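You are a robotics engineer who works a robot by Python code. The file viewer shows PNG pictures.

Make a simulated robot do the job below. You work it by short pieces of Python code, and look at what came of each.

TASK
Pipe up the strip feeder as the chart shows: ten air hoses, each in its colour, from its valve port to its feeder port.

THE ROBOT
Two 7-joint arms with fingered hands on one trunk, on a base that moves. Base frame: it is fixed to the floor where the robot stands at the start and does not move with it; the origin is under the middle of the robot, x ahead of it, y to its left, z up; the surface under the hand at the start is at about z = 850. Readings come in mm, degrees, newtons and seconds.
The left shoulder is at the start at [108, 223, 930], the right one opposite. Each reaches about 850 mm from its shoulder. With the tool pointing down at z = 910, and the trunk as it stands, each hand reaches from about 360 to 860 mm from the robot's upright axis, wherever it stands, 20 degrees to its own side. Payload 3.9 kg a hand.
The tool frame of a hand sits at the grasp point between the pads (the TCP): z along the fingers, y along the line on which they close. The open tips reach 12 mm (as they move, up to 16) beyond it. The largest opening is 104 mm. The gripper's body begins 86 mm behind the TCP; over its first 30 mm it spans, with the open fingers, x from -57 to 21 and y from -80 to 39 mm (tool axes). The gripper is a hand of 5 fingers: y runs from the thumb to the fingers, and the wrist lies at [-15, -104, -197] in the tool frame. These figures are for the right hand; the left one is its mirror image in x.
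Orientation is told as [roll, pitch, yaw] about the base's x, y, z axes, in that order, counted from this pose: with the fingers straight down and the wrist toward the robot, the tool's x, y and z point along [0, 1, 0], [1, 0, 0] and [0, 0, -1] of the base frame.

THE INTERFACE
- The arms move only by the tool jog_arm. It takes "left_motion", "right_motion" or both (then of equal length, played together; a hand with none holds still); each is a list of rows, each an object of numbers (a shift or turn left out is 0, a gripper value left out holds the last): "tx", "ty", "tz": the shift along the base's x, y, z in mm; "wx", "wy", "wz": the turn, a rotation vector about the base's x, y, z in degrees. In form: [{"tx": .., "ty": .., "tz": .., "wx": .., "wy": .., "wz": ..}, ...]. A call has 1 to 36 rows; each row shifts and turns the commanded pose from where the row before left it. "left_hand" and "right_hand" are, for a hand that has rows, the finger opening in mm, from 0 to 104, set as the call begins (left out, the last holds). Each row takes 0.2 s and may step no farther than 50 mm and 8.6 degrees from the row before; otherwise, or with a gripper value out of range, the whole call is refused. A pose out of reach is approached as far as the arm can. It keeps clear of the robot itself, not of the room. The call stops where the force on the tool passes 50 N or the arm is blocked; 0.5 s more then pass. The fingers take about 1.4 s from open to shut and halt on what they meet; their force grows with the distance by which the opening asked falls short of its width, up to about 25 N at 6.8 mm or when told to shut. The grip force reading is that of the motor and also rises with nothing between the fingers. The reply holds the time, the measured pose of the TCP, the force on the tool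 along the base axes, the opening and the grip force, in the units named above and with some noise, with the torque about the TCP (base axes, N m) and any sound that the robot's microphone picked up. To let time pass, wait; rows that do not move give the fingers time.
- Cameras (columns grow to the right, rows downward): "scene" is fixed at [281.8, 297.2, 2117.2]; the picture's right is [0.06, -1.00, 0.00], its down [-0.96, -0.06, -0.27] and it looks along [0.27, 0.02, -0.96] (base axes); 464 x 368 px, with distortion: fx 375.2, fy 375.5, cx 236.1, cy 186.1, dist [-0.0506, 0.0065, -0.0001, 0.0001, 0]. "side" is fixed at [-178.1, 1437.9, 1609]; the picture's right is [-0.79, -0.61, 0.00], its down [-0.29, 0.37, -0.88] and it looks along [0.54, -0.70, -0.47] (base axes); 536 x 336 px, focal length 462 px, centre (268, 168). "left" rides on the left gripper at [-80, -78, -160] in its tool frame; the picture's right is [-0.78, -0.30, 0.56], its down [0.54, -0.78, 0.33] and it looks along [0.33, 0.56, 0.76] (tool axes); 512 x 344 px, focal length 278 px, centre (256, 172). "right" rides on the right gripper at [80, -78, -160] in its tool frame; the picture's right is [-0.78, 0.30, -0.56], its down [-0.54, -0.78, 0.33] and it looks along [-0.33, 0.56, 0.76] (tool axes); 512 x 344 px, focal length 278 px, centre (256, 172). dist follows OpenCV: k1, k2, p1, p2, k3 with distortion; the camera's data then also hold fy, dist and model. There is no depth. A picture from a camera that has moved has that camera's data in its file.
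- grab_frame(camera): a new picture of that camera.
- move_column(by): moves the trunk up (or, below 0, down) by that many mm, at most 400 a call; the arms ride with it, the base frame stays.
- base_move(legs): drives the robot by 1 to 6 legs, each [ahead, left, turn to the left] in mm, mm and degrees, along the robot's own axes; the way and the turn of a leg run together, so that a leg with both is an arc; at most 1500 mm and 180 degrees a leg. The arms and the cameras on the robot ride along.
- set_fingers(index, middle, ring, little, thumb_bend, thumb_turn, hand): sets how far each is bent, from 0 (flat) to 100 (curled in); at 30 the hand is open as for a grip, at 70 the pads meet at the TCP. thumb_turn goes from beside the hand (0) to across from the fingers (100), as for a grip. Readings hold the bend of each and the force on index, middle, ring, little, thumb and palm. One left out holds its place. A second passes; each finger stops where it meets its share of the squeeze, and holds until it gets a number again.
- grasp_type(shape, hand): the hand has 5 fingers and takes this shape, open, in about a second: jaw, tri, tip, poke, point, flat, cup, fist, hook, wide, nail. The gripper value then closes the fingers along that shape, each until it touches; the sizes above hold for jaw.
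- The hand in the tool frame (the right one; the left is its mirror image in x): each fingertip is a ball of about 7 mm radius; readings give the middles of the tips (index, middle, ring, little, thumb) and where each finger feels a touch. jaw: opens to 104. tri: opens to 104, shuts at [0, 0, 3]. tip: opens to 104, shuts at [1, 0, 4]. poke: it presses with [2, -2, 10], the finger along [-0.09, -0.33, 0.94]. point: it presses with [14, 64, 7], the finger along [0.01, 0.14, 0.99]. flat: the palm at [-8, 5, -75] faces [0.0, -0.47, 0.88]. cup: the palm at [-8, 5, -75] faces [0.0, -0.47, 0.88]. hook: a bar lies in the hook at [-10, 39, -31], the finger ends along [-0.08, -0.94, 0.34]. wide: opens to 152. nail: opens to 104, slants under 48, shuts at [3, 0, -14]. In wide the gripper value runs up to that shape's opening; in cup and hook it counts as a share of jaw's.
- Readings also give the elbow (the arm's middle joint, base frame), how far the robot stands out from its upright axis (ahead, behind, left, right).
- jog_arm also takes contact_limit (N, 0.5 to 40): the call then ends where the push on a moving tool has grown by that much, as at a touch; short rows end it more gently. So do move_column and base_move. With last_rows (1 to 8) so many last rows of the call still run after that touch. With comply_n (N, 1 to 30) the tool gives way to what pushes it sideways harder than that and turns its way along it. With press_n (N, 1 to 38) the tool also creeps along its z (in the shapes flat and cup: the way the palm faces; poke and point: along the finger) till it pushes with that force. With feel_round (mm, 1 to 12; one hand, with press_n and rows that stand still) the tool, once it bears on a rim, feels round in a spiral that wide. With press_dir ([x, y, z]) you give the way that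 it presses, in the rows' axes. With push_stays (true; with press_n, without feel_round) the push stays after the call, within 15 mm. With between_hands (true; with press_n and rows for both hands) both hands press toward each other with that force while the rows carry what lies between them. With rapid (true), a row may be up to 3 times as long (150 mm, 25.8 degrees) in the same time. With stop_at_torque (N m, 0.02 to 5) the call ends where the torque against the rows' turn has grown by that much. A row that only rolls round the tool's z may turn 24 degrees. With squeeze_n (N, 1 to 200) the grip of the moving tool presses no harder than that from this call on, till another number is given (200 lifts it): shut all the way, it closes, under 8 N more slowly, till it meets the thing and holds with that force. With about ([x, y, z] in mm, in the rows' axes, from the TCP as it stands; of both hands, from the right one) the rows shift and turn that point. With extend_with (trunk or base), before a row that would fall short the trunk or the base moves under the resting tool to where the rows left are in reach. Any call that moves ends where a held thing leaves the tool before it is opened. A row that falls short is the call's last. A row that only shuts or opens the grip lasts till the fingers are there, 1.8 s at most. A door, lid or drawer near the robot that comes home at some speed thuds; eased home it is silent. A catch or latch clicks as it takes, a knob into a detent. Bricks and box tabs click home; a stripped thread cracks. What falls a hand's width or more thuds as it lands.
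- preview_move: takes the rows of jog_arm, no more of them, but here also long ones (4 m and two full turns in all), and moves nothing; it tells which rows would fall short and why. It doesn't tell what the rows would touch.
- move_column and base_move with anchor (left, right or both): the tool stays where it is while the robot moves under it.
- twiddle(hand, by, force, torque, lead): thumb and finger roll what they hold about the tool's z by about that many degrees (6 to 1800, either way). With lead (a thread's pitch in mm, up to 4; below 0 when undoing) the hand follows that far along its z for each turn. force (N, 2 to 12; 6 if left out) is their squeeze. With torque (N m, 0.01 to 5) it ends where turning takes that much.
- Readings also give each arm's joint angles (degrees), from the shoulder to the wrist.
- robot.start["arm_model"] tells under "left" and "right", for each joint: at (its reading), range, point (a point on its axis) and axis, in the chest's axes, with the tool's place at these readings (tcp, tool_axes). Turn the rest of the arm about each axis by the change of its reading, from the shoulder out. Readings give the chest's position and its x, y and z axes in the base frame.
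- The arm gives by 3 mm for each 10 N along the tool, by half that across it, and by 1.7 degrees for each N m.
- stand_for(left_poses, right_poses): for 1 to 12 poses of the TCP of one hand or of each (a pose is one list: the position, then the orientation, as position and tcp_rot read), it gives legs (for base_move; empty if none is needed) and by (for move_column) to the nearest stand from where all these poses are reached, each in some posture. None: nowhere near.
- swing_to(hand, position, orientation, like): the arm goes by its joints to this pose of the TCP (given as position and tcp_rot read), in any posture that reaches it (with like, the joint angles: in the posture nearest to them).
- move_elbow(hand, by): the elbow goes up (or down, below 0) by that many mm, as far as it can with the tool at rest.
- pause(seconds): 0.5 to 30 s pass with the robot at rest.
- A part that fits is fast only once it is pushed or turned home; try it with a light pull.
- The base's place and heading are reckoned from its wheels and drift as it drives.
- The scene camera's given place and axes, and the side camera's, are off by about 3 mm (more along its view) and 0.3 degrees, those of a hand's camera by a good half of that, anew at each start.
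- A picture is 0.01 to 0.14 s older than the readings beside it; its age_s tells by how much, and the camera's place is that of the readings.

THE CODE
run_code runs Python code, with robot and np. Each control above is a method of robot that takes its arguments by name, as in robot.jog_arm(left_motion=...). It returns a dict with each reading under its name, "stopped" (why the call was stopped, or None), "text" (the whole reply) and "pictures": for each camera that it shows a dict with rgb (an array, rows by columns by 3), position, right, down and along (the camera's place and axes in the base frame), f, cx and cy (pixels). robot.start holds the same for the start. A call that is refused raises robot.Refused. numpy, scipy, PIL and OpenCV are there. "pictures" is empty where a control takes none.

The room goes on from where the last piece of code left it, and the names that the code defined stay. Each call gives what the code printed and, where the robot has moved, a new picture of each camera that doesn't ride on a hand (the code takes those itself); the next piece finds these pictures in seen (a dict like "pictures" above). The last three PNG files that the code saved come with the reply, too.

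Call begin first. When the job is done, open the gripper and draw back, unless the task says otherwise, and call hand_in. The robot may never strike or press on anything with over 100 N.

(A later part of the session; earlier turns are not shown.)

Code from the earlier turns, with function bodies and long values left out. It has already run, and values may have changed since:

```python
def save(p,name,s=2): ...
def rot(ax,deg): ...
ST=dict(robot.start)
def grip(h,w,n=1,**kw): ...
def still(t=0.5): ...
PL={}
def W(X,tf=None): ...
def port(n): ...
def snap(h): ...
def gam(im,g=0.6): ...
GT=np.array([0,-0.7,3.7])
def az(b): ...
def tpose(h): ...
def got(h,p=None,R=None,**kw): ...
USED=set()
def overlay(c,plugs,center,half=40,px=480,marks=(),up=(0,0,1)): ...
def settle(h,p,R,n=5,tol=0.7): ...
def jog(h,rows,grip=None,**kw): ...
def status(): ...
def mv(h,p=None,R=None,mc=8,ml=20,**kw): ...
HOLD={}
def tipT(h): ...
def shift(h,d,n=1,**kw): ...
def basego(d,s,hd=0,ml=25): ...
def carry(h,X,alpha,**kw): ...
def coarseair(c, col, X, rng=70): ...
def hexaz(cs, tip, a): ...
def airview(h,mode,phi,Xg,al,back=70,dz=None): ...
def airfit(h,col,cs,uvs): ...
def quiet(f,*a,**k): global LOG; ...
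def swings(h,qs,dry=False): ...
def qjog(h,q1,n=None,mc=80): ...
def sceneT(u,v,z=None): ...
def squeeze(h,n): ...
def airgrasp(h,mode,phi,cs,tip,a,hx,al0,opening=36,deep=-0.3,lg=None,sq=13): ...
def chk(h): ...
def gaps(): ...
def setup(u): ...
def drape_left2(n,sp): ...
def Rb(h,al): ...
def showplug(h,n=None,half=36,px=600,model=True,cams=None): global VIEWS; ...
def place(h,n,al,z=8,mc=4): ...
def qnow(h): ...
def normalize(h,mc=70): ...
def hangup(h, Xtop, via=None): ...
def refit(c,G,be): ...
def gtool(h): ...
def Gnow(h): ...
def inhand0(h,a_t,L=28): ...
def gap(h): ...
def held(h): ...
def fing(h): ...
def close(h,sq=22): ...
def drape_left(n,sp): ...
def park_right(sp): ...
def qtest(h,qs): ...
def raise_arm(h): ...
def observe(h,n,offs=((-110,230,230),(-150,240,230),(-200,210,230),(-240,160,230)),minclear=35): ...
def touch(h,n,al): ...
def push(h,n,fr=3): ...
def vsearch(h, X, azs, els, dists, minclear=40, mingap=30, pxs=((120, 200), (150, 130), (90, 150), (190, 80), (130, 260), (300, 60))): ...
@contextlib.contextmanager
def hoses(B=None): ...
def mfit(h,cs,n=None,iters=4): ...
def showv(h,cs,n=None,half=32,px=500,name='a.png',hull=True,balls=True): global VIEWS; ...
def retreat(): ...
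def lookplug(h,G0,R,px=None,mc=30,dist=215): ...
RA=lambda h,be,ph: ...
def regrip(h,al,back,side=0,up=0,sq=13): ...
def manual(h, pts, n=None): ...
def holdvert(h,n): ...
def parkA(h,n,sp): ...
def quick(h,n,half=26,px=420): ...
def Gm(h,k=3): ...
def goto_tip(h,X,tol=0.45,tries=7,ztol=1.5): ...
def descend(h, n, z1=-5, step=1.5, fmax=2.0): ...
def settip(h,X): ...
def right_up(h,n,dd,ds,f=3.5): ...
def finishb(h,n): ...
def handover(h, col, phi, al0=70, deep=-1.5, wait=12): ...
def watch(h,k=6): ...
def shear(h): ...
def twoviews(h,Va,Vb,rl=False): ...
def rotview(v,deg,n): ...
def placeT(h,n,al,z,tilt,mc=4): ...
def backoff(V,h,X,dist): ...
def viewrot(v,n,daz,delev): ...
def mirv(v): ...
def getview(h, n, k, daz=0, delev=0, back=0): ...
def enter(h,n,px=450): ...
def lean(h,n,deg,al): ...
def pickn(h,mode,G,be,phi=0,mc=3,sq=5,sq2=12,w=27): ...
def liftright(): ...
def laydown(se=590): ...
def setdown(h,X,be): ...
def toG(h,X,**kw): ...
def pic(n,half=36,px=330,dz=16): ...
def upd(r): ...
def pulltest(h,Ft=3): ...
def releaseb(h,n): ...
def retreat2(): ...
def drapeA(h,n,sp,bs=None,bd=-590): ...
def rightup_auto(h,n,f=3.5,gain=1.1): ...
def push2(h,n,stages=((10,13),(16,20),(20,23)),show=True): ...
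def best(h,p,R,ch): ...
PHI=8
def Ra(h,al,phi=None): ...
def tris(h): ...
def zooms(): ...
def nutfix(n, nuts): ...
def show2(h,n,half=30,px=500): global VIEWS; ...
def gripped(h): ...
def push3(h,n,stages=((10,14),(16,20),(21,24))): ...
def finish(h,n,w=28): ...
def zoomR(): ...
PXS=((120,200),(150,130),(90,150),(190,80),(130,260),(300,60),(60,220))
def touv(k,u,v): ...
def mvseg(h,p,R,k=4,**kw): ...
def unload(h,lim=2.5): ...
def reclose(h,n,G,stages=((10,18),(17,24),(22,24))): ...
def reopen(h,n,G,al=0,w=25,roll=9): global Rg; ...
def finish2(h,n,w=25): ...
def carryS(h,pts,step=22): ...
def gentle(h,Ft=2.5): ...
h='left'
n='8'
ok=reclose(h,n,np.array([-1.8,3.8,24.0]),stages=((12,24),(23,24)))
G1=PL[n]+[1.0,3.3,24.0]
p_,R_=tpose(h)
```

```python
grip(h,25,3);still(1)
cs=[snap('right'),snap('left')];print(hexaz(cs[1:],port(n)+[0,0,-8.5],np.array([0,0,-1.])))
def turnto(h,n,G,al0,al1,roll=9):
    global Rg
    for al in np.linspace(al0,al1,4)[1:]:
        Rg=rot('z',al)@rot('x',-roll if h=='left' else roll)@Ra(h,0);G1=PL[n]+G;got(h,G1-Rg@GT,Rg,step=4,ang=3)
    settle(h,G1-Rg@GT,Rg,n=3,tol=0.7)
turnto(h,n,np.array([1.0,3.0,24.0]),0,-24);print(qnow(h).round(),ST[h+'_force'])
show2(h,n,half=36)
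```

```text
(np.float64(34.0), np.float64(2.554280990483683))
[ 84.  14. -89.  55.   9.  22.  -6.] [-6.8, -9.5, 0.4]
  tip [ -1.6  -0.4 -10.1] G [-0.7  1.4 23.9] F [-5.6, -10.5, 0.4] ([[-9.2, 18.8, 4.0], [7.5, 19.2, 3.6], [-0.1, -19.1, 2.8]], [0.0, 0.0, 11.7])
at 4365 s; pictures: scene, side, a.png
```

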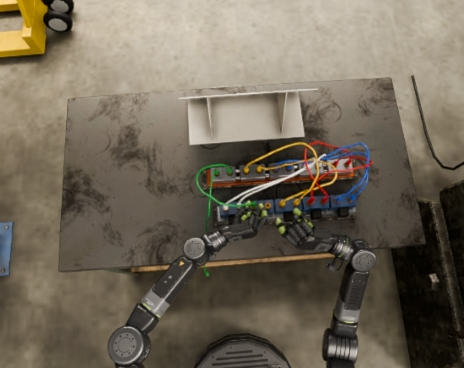

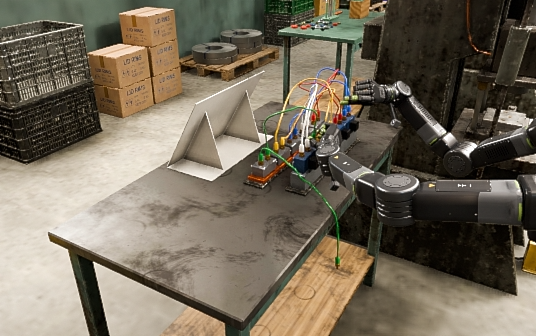

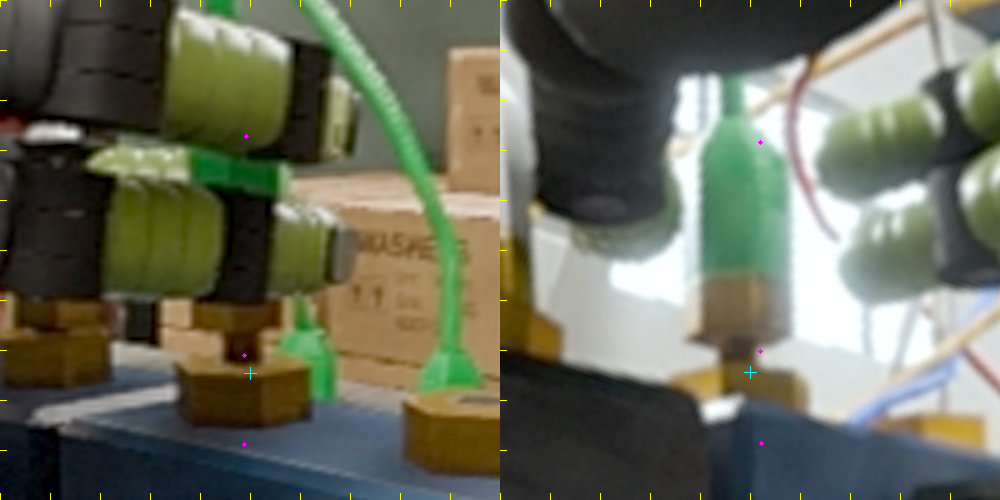

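```python
turnto(h,n,np.array([0.0,2.0,24.0]),-24,0);print(qnow(h).round(),ST[h+'_force'],tris(h)[1])
cs=[snap('right'),snap('left')]
save(np.hstack([gam(overlay(c,[],port(n)+[0,30,14],half=55,px=600)['ov'],0.7) for c in cs]),'a.png',1)
```

```text
left t 4367.4 p [540.5, 256.8, 994.5] rpy [82.1, -8.8, -90.7] F [-0.4, -3.6, 0.8] w 26.4 gf 0.1 q [74.6, 13.3, -74.6, 67.3, 5.3, -5.4, -15.6] stop None
   err 5.3 mm 0.2 deg
[ 69.  10. -66.  70.  -2. -17. -17.] [0.5, 0.3, -0.1] [0.0, 0.0, 0.1]
at 4370 s; pictures: scene, side, a.png
```

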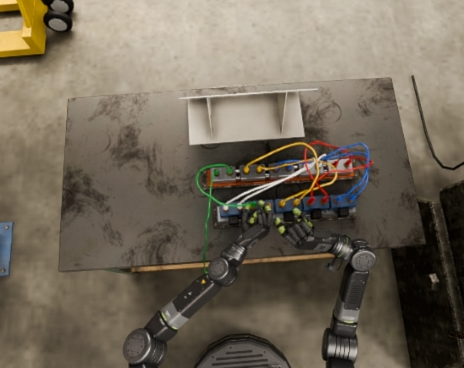

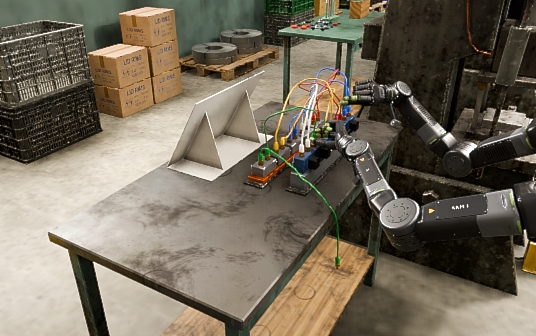

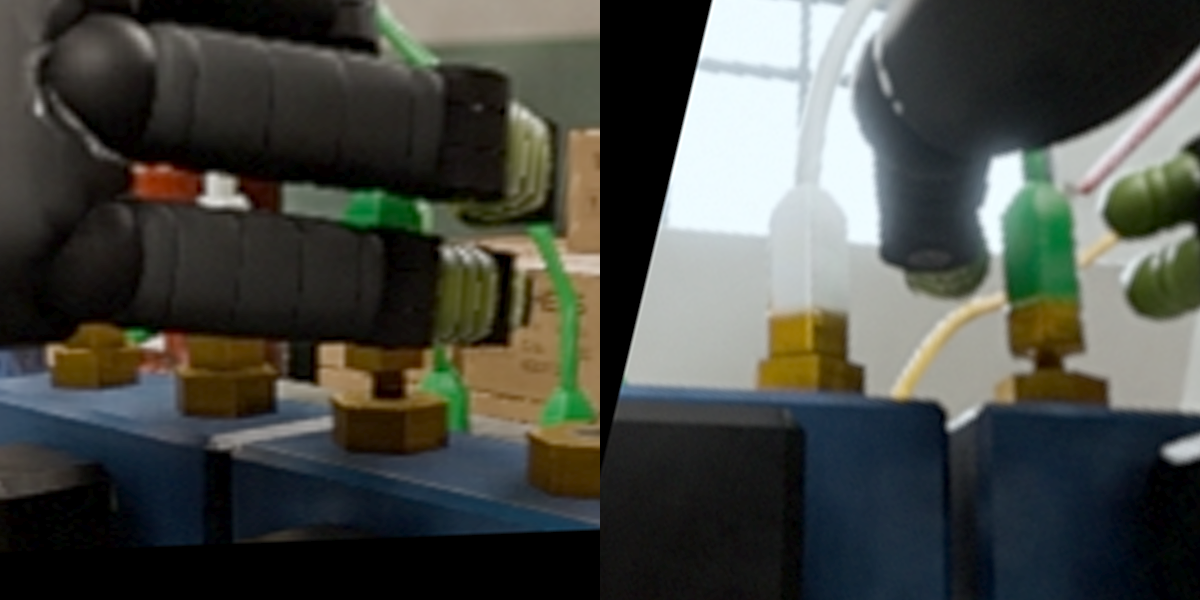

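```python
p_,R_=tpose('right');mv('right',p_+[-50,-110,10],step=25)
for al in (10,20,30):
    Rg=rot('z',al)@rot('x',-9)@Ra(h,0);G1=PL[n]+[0.5,2.8,24.3];mv(h,G1-Rg@GT,Rg,step=4,ang=3,mc=-10);print(al,ST[h+'_force'],tris(h)[1])
    if np.linalg.norm(ST[h+'_force'])>3: break
settle(h,G1-Rg@GT,Rg,n=3,tol=0.7)
show2(h,n,half=36)
```

```text
10 [0.3, -1.1, -0.2] [0.0, 0.0, 0.1]
20 [0.6, 0.2, -0.9] [0.0, 0.0, 0.0]
30 [0.7, 0.7, 0.5] [0.0, 0.0, 0.0]
  tip [  1.2   1.  -10.3] G [ 0.   3.4 23.3] F [0.0, 0.4, 0.1] ([[-9.2, 18.8, 4.0], [7.5, 19.2, 3.6], [-0.5, -20.7, 3.0]], [0.0, 0.0, 0.2])
at 4378 s; pictures: scene, side, a.png
```

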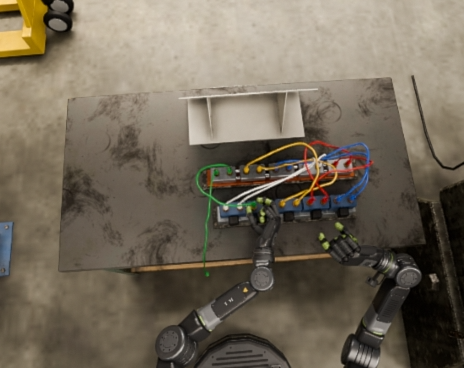

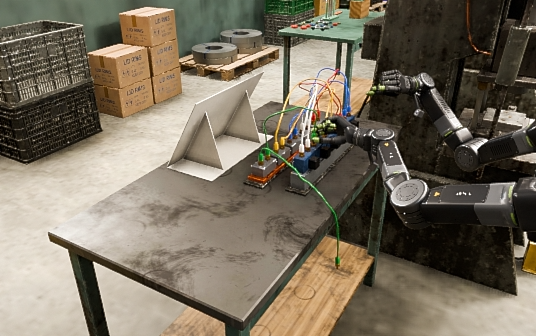

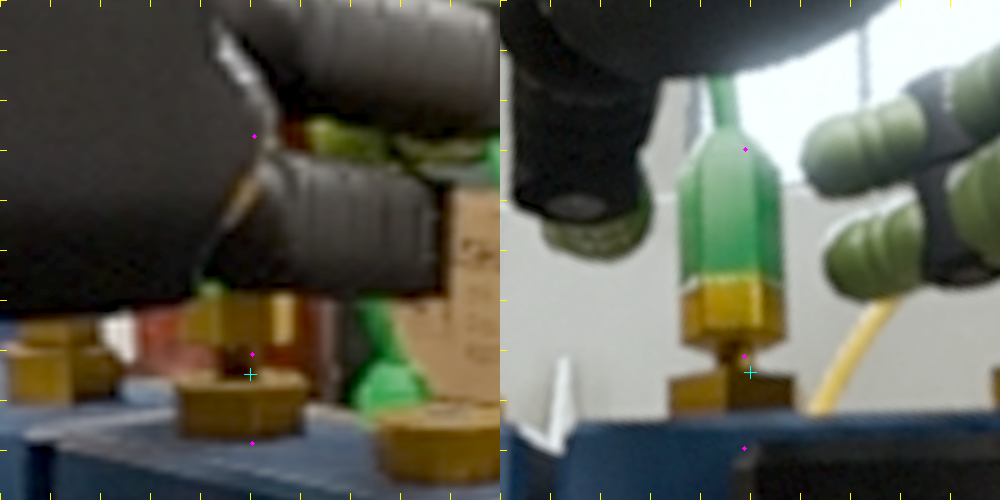

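```python
G1=PL[n]+[1.3,4.1,24.3];got(h,G1-Rg@GT,Rg,step=3,ang=2);settle(h,G1-Rg@GT,Rg,n=3,tol=0.6)
quiet(close,h,12);squeeze(h,12);fing(h);squeeze(h,24);fing(h)
p_,R_=tpose(h);HOLD[h]=(R_.T@(PL[n]+[0,0,-9.5]-p_),R_.T@np.array([0,0,-1.]))
if ST[h+'_gripper_force']>18 and np.linalg.norm(ST[h+'_force'][:2])<4:
    ok=push3(h,n,stages=((12,24),(23,24)));print(ok)
else: show2(h,n,half=36)
```

```text
gap 23.4 gf 11.8 ff [5.6, 6.5, 0.0, 0.0, 11.6, 0.0] tips [-7.9, 11.4, 3.7] [7.8, 11.1, 3.9] [-0.2, -12.1, 2.6] G [  1.  114.7 994.9] F [0.8, 0.2, -0.7]
  gap 22.5 gf 23.6 ff [11.5, 13.4, 0.0, 0.1, 22.1, 0.1] tips [-10.3, 10.3, 3.8] [7.3, 11.9, 4.1] [-0.1, -11.3, 3.3] G [  1.5 114.1 995. ] F [1.5, -1.1, 2.1]
  press 12 [ -0.9  -0.3 -12.8] [0.8, -1.0, 11.2] ([[-10.3, 10.3, 3.8], [9.6, 11.8, 3.0], [0.0, -11.6, 3.6]], [12.6, 12.5, 23.0])
  press 23 [ -0.9  -0.1 -19.3] [2.8, 0.1, 20.5] ([[-10.3, 10.3, 3.8], [9.6, 11.8, 3.0], [2.3, -11.2, 3.4]], [12.0, 17.8, 22.7])
   ['heard: snap']
  tip [ -0.8  -0.1 -19.4] G [-0.9  3.9 16.9] F [2.8, -0.4, 20.4] ([[-10.3, 10.3, 3.8], [9.6, 11.8, 3.0], [4.1, -10.9, 1.5]], [12.0, 17.9, 22.6])
True
at 4389 s; pictures: scene, side, a.png
```

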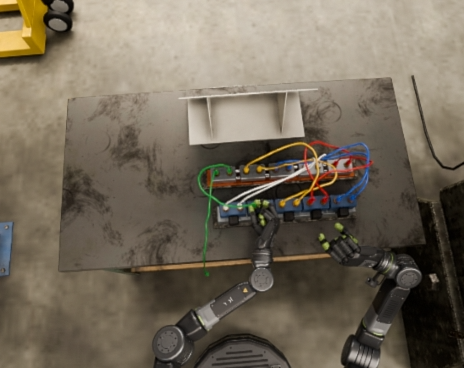

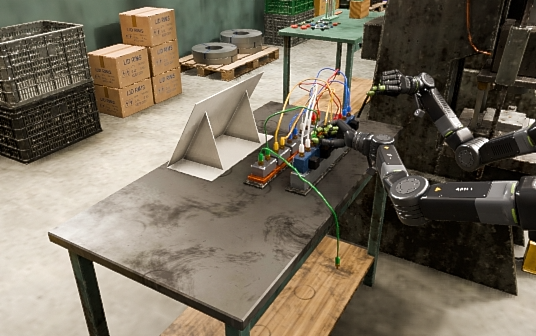

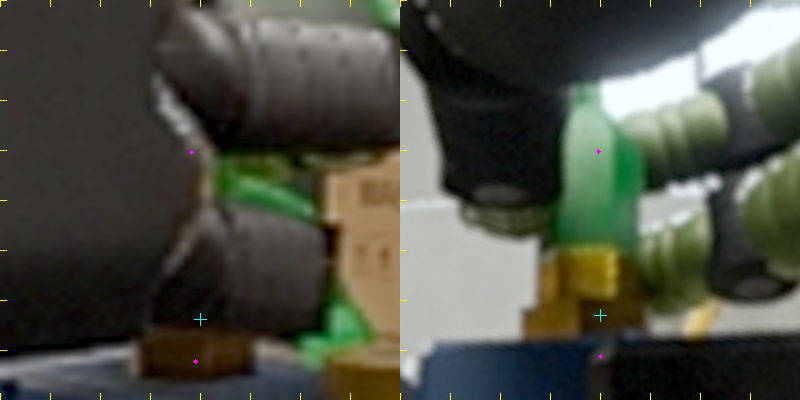

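```python
gentle(h);unload(h,4);grip(h,25);still()
r=shift(h,-az(30)*25+[0,0,3],5,contact_limit=3);print(r['stopped'])
USED.add(n);HOLD[h]=None
r=shift(h,[-60,-10,20],5,contact_limit=3);print(r['stopped']);still(2)
cs=[snap('right'),snap('left')]
save(np.hstack([gam(overlay(c,[],port(n)+[0,40,14],half=70,px=700)['ov'],0.7) for c in cs]),'a.png',1);zooms()
```

```text
pull F -4.7 dz 1.0
  back [-0.2, -0.7, 10.1]
None
None
at 4410 s; pictures: scene, side, a.png, z.png
```

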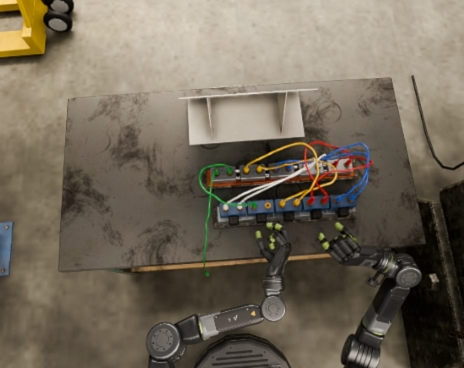

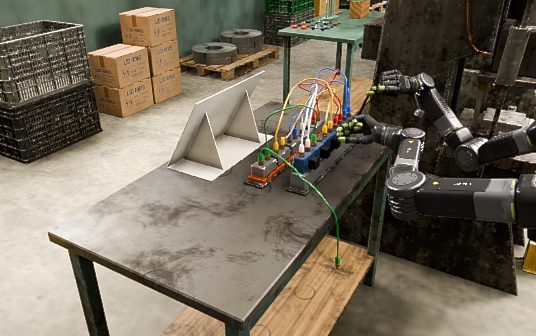

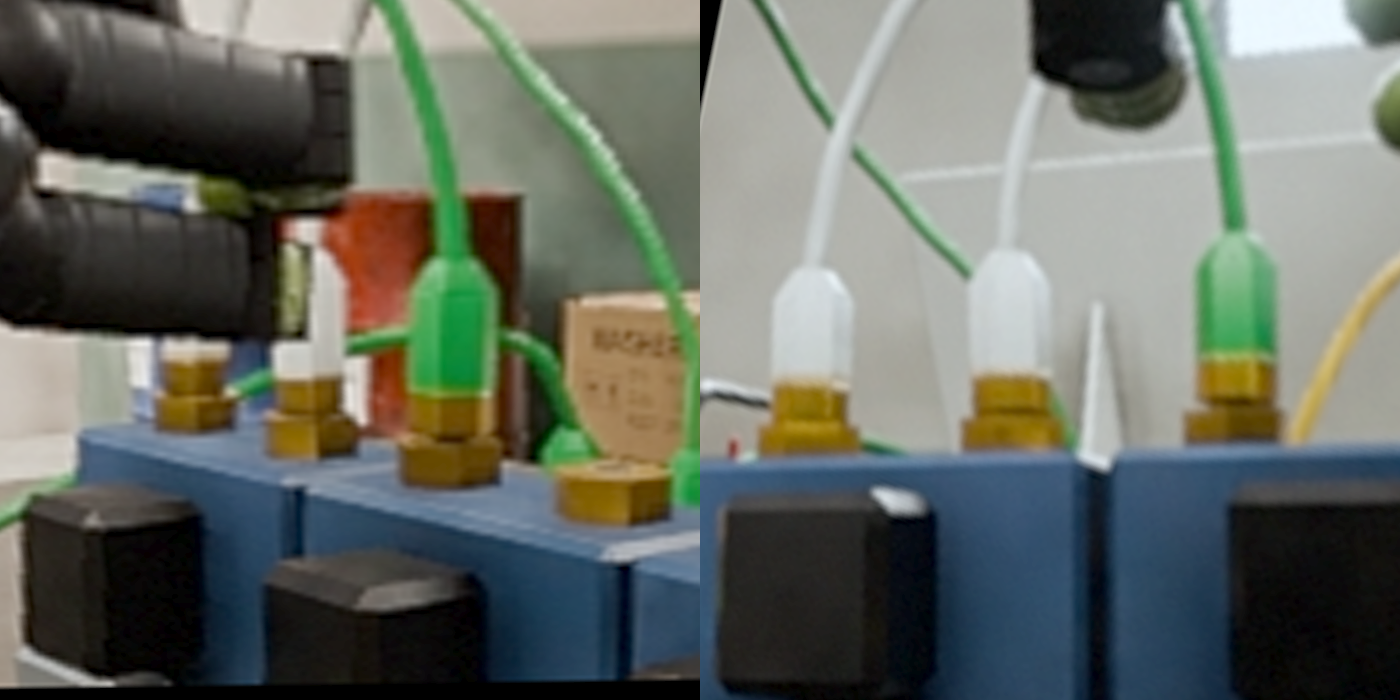

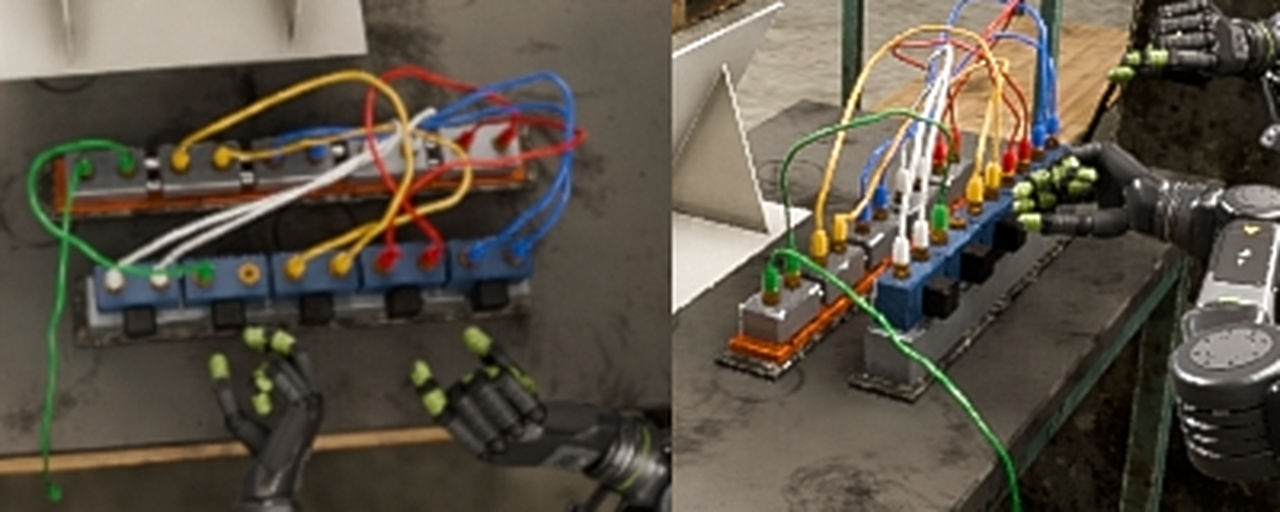

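```python
USED.discard('8')
G1=PL[n]+[1.3,4.1,22.0];got(h,G1-Rg@GT-az(30)*30,Rg,step=12);r=shift(h,az(30)*26,6,contact_limit=3);print(r['stopped'])
got(h,G1-Rg@GT,Rg,step=3,ang=2);settle(h,G1-Rg@GT,Rg,n=3,tol=0.7)
p_,R_=tpose(h);HOLD[h]=(R_.T@(PL[n]+[0,0,-12]-p_),R_.T@np.array([0,0,-1.]))
show2(h,n,half=30)
```

```text
None
  tip [  0.    0.1 -12. ] G [ 3.3  5.  21.8] F [-0.3, -0.2, -0.4] ([[-8.8, 20.1, 4.6], [8.7, 20.0, 4.6], [0.0, -19.9, 2.9]], [0.0, 0.1, 0.1])
at 4416 s; pictures: scene, side, a.png
```

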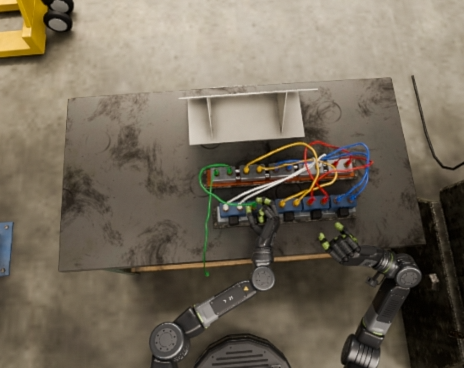

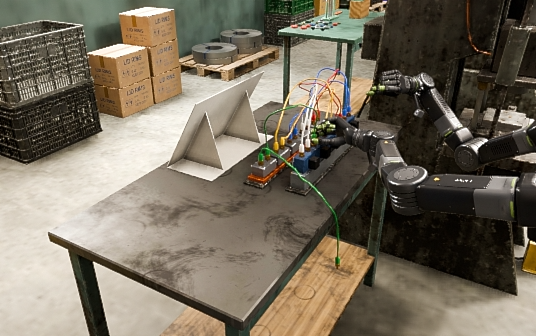

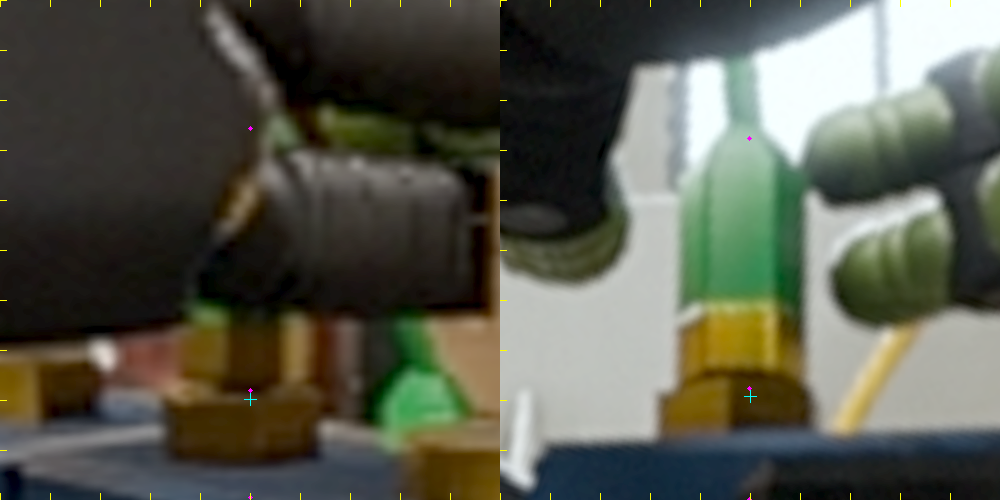

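```python
G1=PL[n]+[1.8,3.8,21.5];got(h,G1-Rg@GT,Rg,step=3,ang=2);settle(h,G1-Rg@GT,Rg,n=2,tol=0.7)
quiet(close,h,12);squeeze(h,20);fing(h)
jog(h,[{}]*6,press_n=14,press_dir=[0,0,-1]);print(ST[h+'_force'],Gnow(h)-PL[n])
unload(h,5);grip(h,25);still()
r=shift(h,-az(30)*25+[0,0,3],5,contact_limit=3);print(r['stopped'])
USED.add(n);HOLD[h]=None
r=shift(h,[-60,-10,20],5,contact_limit=3);print(r['stopped']);still(2)
cs=[snap('right'),snap('left')]
save(np.hstack([gam(overlay(c,[],port(n)+[0,40,14],half=70,px=700)['ov'],0.7) for c in cs]),'a.png',1)
```

```text
gap 22.9 gf 20.0 ff [9.2, 8.3, 0.0, 0.1, 18.6, 0.0] tips [-8.1, 11.2, 4.2] [9.2, 11.5, 3.0] [-0.4, -11.5, 3.2] G [  0.4 112.4 992.4] F [-0.8, 2.1, 0.3]
[0.8, 0.1, 12.4] [ 0.7  2.7 19.5]
None
None
at 4434 s; pictures: scene, side, a.png
```

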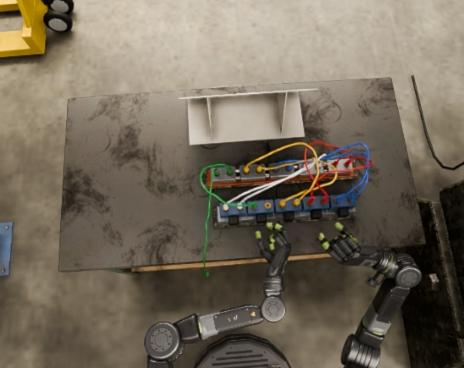

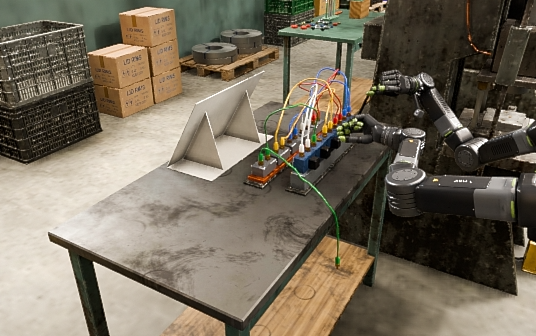

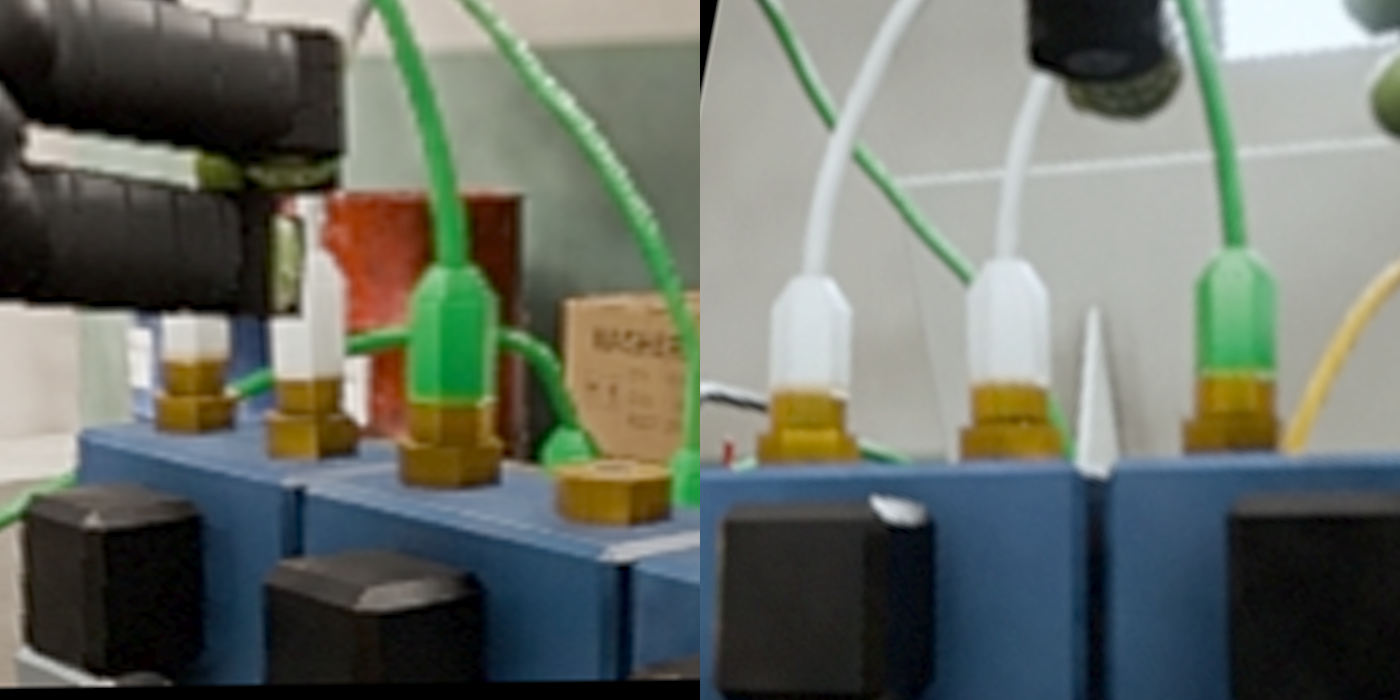

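```python
mv('right',[-230,-140,1130],step=30)
mv('left',[-200,130,1040],Ra('left',15,20),step=30);mv('left',[-275,200,1000],Ra('left',10,30),step=30)
basego(-730,290)
h='left';n='7'
mv('left',[-285,300,850],Ra('left',8,20),step=30)
Xg=np.array([-185,290,690.]);cs=[]
for al in (3,42):
    airview(h,'a',PHI,Xg,al,back=75);still(2);cs.append(snap(h));print(qnow(h).round())
us=[coarseair(c,'green',W(Xg),rng=40)[0] for c in cs]
tip,a,hx,ims=airfit(h,'green',cs,us)
save(np.hstack(ims),'a.png',1);status()
```

```text
base [-731.5  292.2    0.6] up 169.0
[ 44.  28. -99.  96. -63. -49.  30.]
[ 35.  -5. -86.  68. -54. -81.  16.]
  air G [-182.3  289.8  684.7] axis [-0.09, 0.03, -1.0] tri [1.0, 1.0] hex 28 (2.9)
left [-244.8  239.1  720.8] elbow [-532.   467.6  848.2] hand (89.9, 'apron', 0) links (274, 'table', 7) q [ 35  -5 -86  68 -54 -81  16]
right [-239.5  -37.9 1130.5] elbow [-534.9 -105.5  901.9] hand (233.7, 'sol', 5) links (285, 'table', 6) q [  36   31   30   98  113  -86 -101]
at 4449 s; pictures: scene, side, a.png
```

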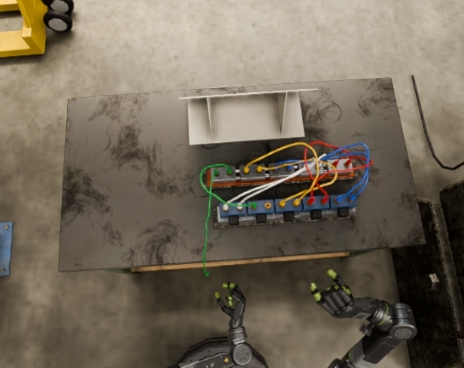

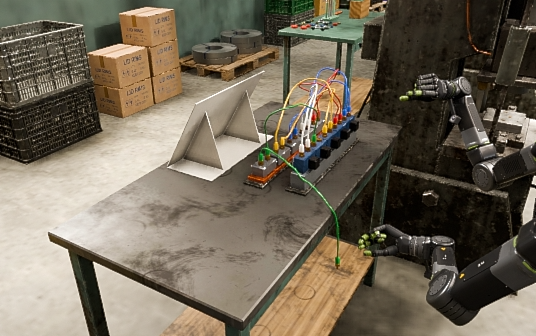

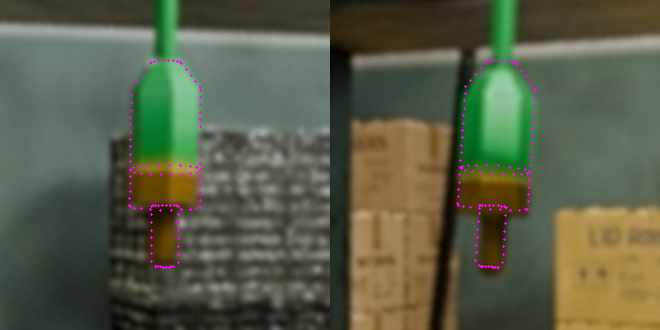

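```python
ok,ims=airgrasp('left','a',PHI,cs,tip,a,hx,10,opening=34,deep=1.8,lg=29.3,sq=12)
save(np.hstack(ims),'a.png',1);print(ok,Gnow(h))
if ok:
    carryS(h,[((-205,288,720),15),((-218,295,790),15),((-228,315,900),15),((-190,350,1020),15),((-90,390,1100),15),((30,410,1170),15),((90,390,1240),15),((90,300,1290),10)])
zooms()
```

```text
al -2 correction [-0.2 -0.7 -0.2]
  gap 23.9 gf 11.6 ff [5.1, 7.0, 0.1, 0.0, 12.1, 0.1] tips [-8.8, 12.0, 2.5] [8.7, 10.0, 5.5] [-0.8, -12.9, 3.5] G [-181.2  289.5  683.3] F [-0.1, 0.0, -0.1]
True [-181.2  289.5  683.3]
(-205, 288, 720) [-0.5 -0.7 -0.1] (239, 'table', 7) [ 43.  19. -92.  86. -56. -53.  25.]
(-218, 295, 790) [-0.4  0.6  0. ] (251, 'table', 7) [ 46.  25. -90. 102. -46. -58.  12.]
(-228, 315, 900) [ 0.6  0.1 -0.5] (269, 'table', 7) [ 55.  31. -86. 121. -29. -66.  -1.]
(-190, 350, 1020) [-0.3  0.3  0.1] (282, 'table', 0) [ 71.  38. -77. 127.  -4. -65.  -8.]
(-90, 390, 1100) [ 0.1 -0.4  0.1] (288, 'table', 7) [ 84.  38. -74. 109.  14. -50. -16.]
(30, 410, 1170) [ 0.4 -1.3 -1.1] (316, 'table', 5) [ 98.  30. -79.  76.  37. -31. -34.]
(90, 390, 1240) [ 0.6  0.  -1. ] (346, 'plug10', 7) [107.  14. -83.  46.  68. -24. -62.]
(90, 300, 1290) [-0.2  0.7 -0.1] (338, 'plug10', 7) [112.  -6. -71.  17.  87. -28. -94.]
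at 4471 s; pictures: scene, side, a.png, z.png
```

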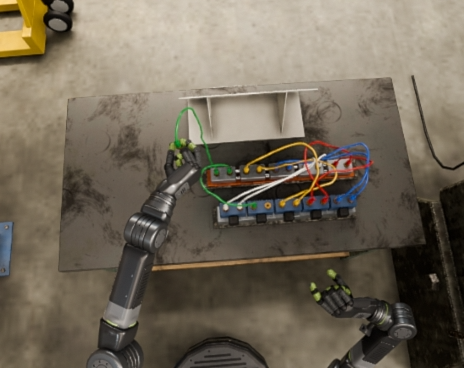

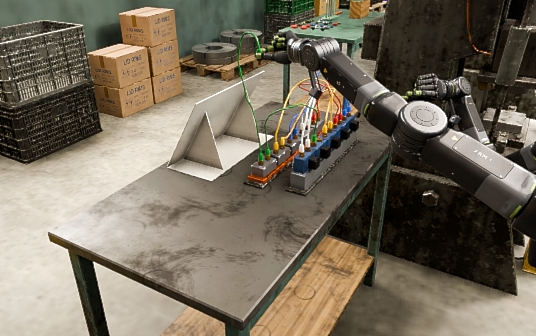

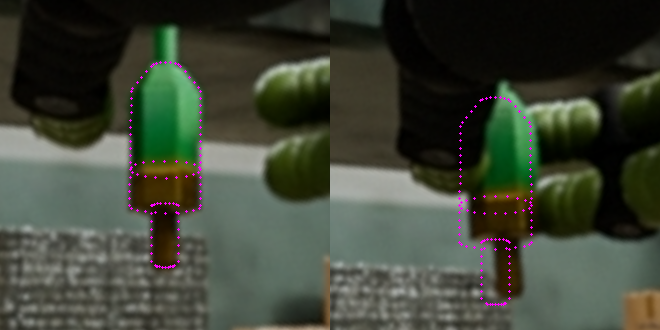

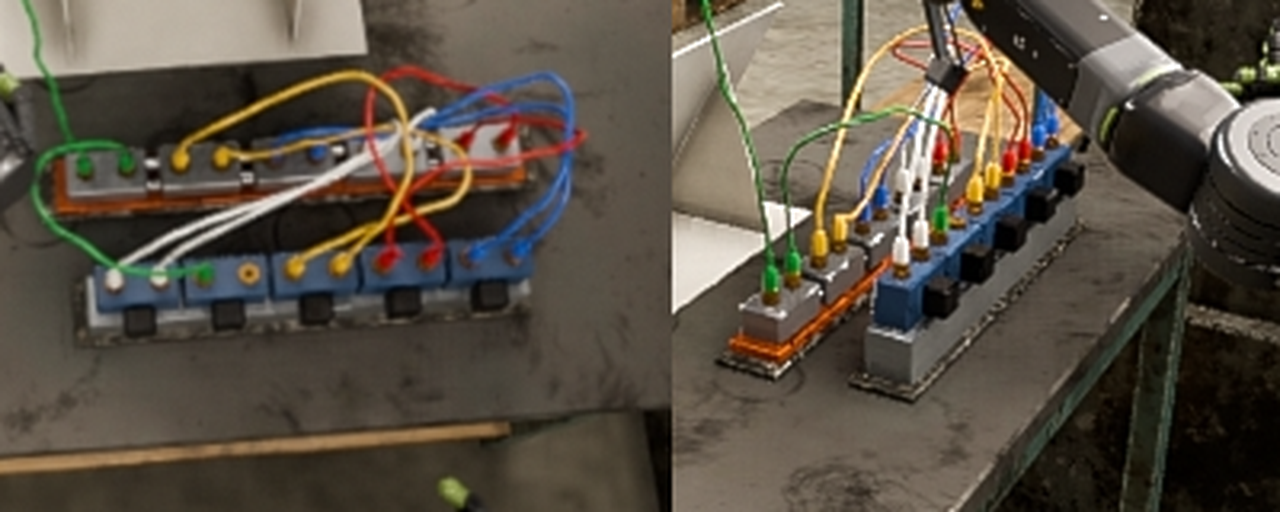

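```python
carryS(h,[((20,270,1280),5)])
basego(-722,150);chk(h);print(Gnow(h),ST[h+'_force'])
carryS(h,[((-35,75,1230),0),((-48,66,1130),0),((-42,66,1045),0)],step=18)
carry(h,PL[n]+[0,0,14],0,step=10,mc=2);chk(h);zooms()
with hoses(): Vv=vsearch('right',PL[n]+[0,0,10],(44,38,50,32),(7,10,4),(250,280,310,340),minclear=24,pxs=PXS)
with hoses(): mvseg('right',*Vv,k=3,step=25)
show2(h,n)
```

```text
(20, 270, 1280) [ 0.5 -0.5 -0.2] (356, 'plug10', 7) [114.  12. -86.  58.  65. -28. -49.]
base [-717.6  155.     0.8] up 169.0
[  30.9  128.8 1279. ] [-0.2, -0.7, -0.5]
(-35, 75, 1230) [-0.2 -0.2 -0.1] (307, 'plug10', 7) [108.  14. -83.  78.  45. -33. -30.]
(-48, 66, 1130) [ 0.6 -0.6  0.1] (246, 'sol', 7) [ 95.  16. -81.  86.  23. -36. -19.]
(-42, 66, 1045) [ 0.   0.1 -0.8] (188, 'sol', 7) [ 82.  15. -80.  85.   8. -32. -16.]
view right 280 44 7 (60, 220) -90 tcp [ -68.7  -12.  1102.4] (44.0, 'loop', 5) 39 (146, 'sol', 7) [  52.   14.    7.   79.   96.  -71. -116.]
  seg (236, 'table', 6) [  41   25   21   95  106  -81 -104]
  seg (198, 'sol', 7) [  46   20   13   88  101  -76 -109]
  seg (147, 'sol', 7) [  51   14    7   79   96  -72 -115]
  tip [-1.8  0.9 14.1] G [-2.1  1.3 45.4] F [0.1, -0.9, 0.0] ([[-7.5, 10.9, 4.0], [8.3, 10.2, 5.1], [1.3, -13.3, 2.0]], [4.8, 7.9, 12.6])
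at 4485 s; pictures: scene, side, z.png, a.png
```

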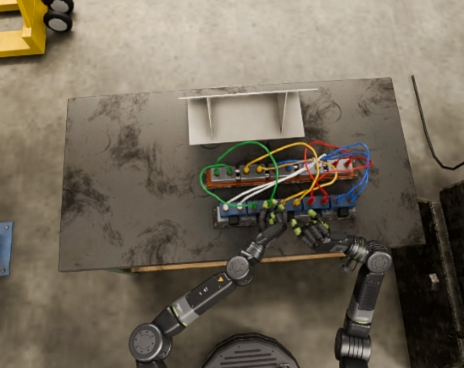

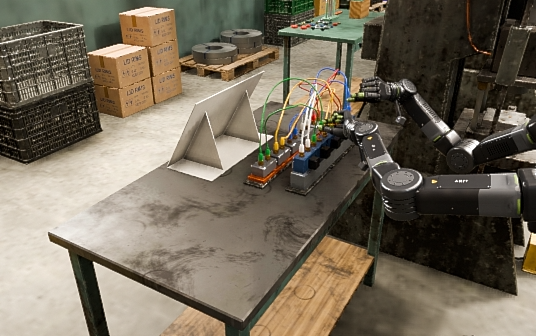

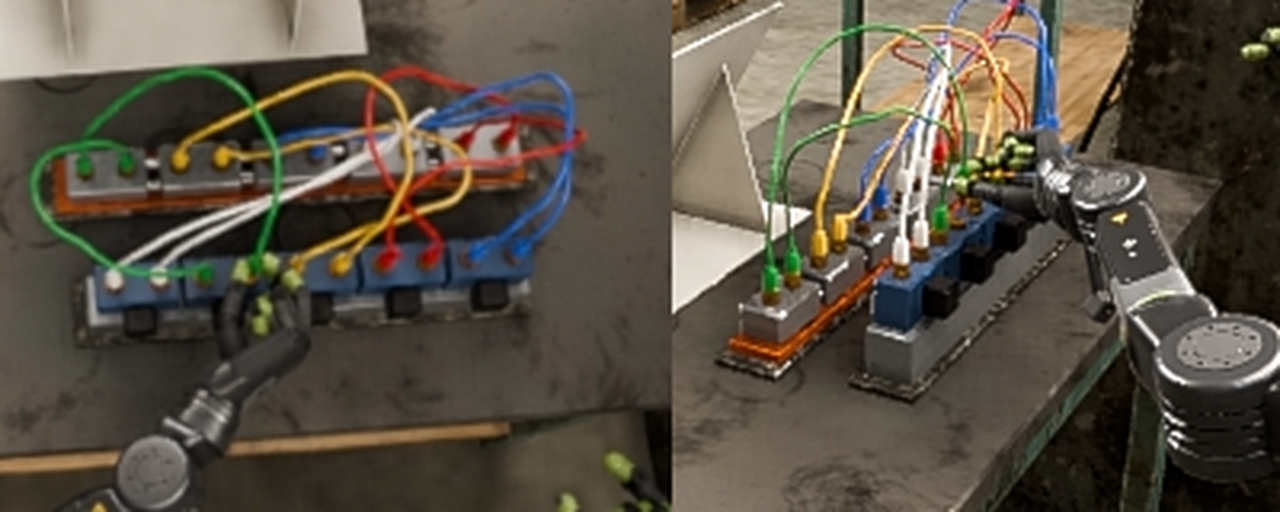

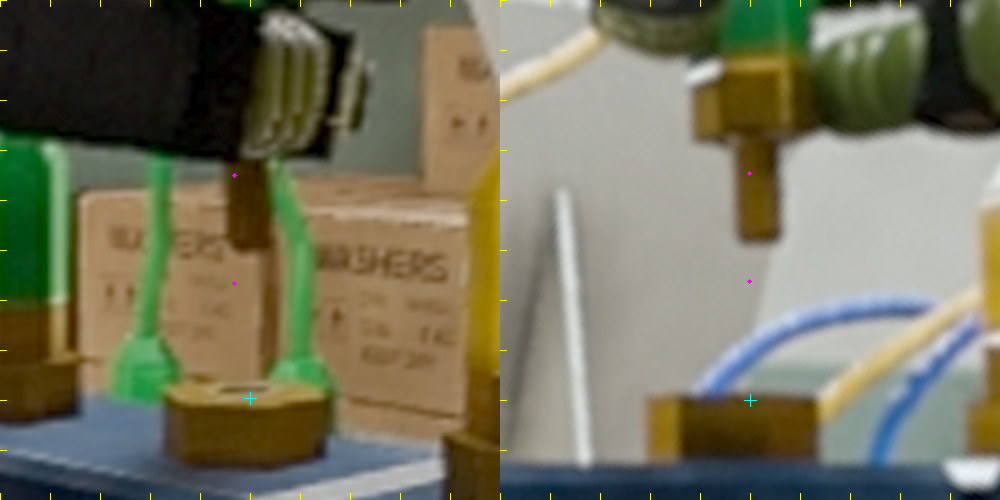

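```python
nutfix(n,[(246,392),(733,396)]);manual(h,[(0,250,249),(None,247,168),(0,759,241),(13,756,138),(None,754,75)],n)
place(h,n,0,z=5,mc=-3);show2(h,n)
```

```text
tip [-2.1 -2.6 18. ] tilt d 0.6 s -2.4 | phi 8.7 L 27.5 off [ 0.1  2.7 -0.3] res [-0.1, -0.9, -0.1, 0.2, 1.1, -0.0, -0.2, -0.1]
  centred [ 0.4 -0.2  4.8] 1
  tip [ 0.3 -0.3  4.8] G [ 0.5  2.6 32.3] F [-1.0, -0.4, 0.7] ([[-7.5, 10.9, 4.0], [8.3, 10.2, 5.1], [1.3, -13.3, 2.0]], [4.7, 7.3, 12.1])
at 4487 s; pictures: scene, side, a.png
```

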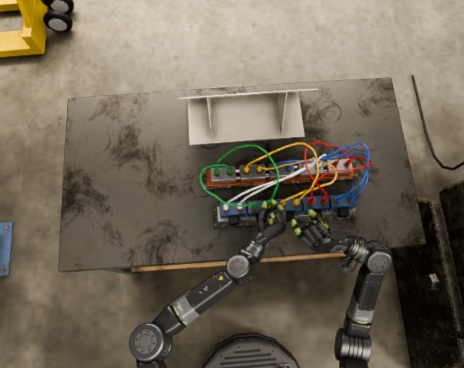

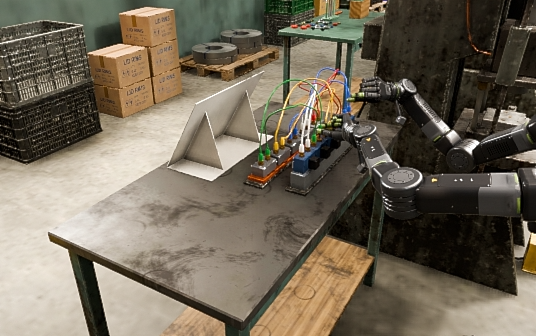

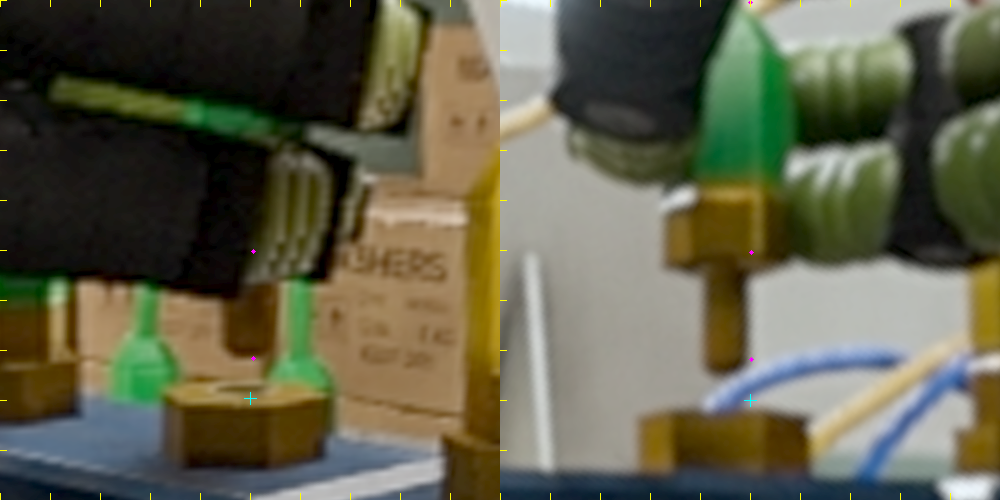

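```python
settip(h,PL[n]+[0.1,-0.2,4.5])
r=shift(h,[0,0.2,-11],11,contact_limit=2.5);print(r['stopped']);show2(h,n)
```

```text
stopped in row 11 (left hand): the force on the tool changed by as much as was asked; the commanded pose now lies on the row's line, as far along as the tool got
  tip [-0.7  0.2 -2.7] G [-0.2  2.8 24.7] F [-0.1, -0.4, 1.2] ([[-8.1, 10.4, 3.9], [7.9, 9.9, 4.9], [1.0, -12.6, 2.4]], [4.6, 7.7, 12.5])
at 4491 s; pictures: scene, side, a.png
```

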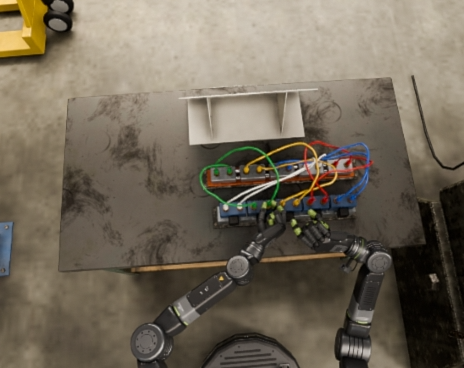

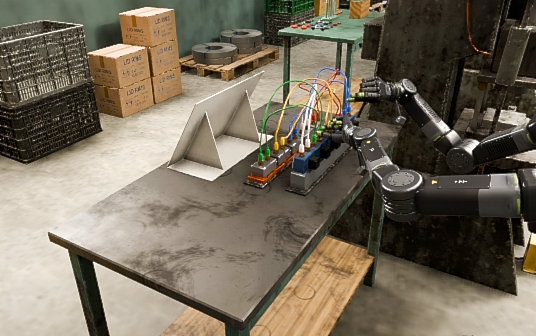

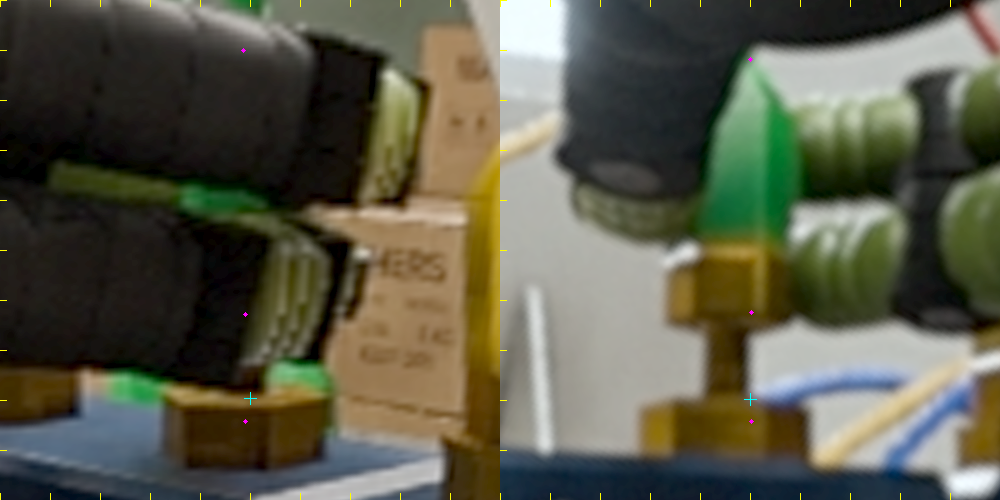

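```python
settip(h,PL[n]+[0,0,-3.6]);ok=push3(h,n,stages=((10,16),(13,18)));print(ok)
if not ok and gripped(h) and (tipT(h)-PL[n])[2]<-7.0: reopen(h,n,np.array([0.8,3.8,23.5]),al=0,w=24)
```

```text
press 10 [ 0.4 -0.9 -7.8] [0.5, 0.6, 8.4] ([[-7.9, 11.2, 3.7], [8.0, 10.3, 4.6], [0.6, -13.1, 3.7]], [5.6, 10.4, 17.1])
  press 13 [ -0.4  -1.6 -10.8] [0.8, 2.0, 12.1] ([[-8.2, 8.8, 3.2], [10.7, 11.0, 4.2], [2.1, -13.1, 3.5]], [7.4, 9.9, 18.9])
   []
  tip [ -0.5  -1.6 -10.9] G [-0.6  1.6 18.6] F [0.9, 2.0, 11.6] ([[-8.2, 8.8, 3.2], [10.7, 11.0, 4.2], [2.1, -13.1, 3.5]], [7.4, 9.7, 18.8])
False
[0.4, 2.1, 0.1] [-0.8  2.8 20.5]
  tip [ 0.7 -3.8 -2.4] G [ 0.3  4.3 24.1] F [0.2, 0.6, 0.2] ([[-8.8, 18.3, 4.2], [8.6, 19.4, 4.2], [-0.3, -21.0, 3.2]], [0.1, 0.1, 0.1])
at 4506 s; pictures: scene, side, a.png
```

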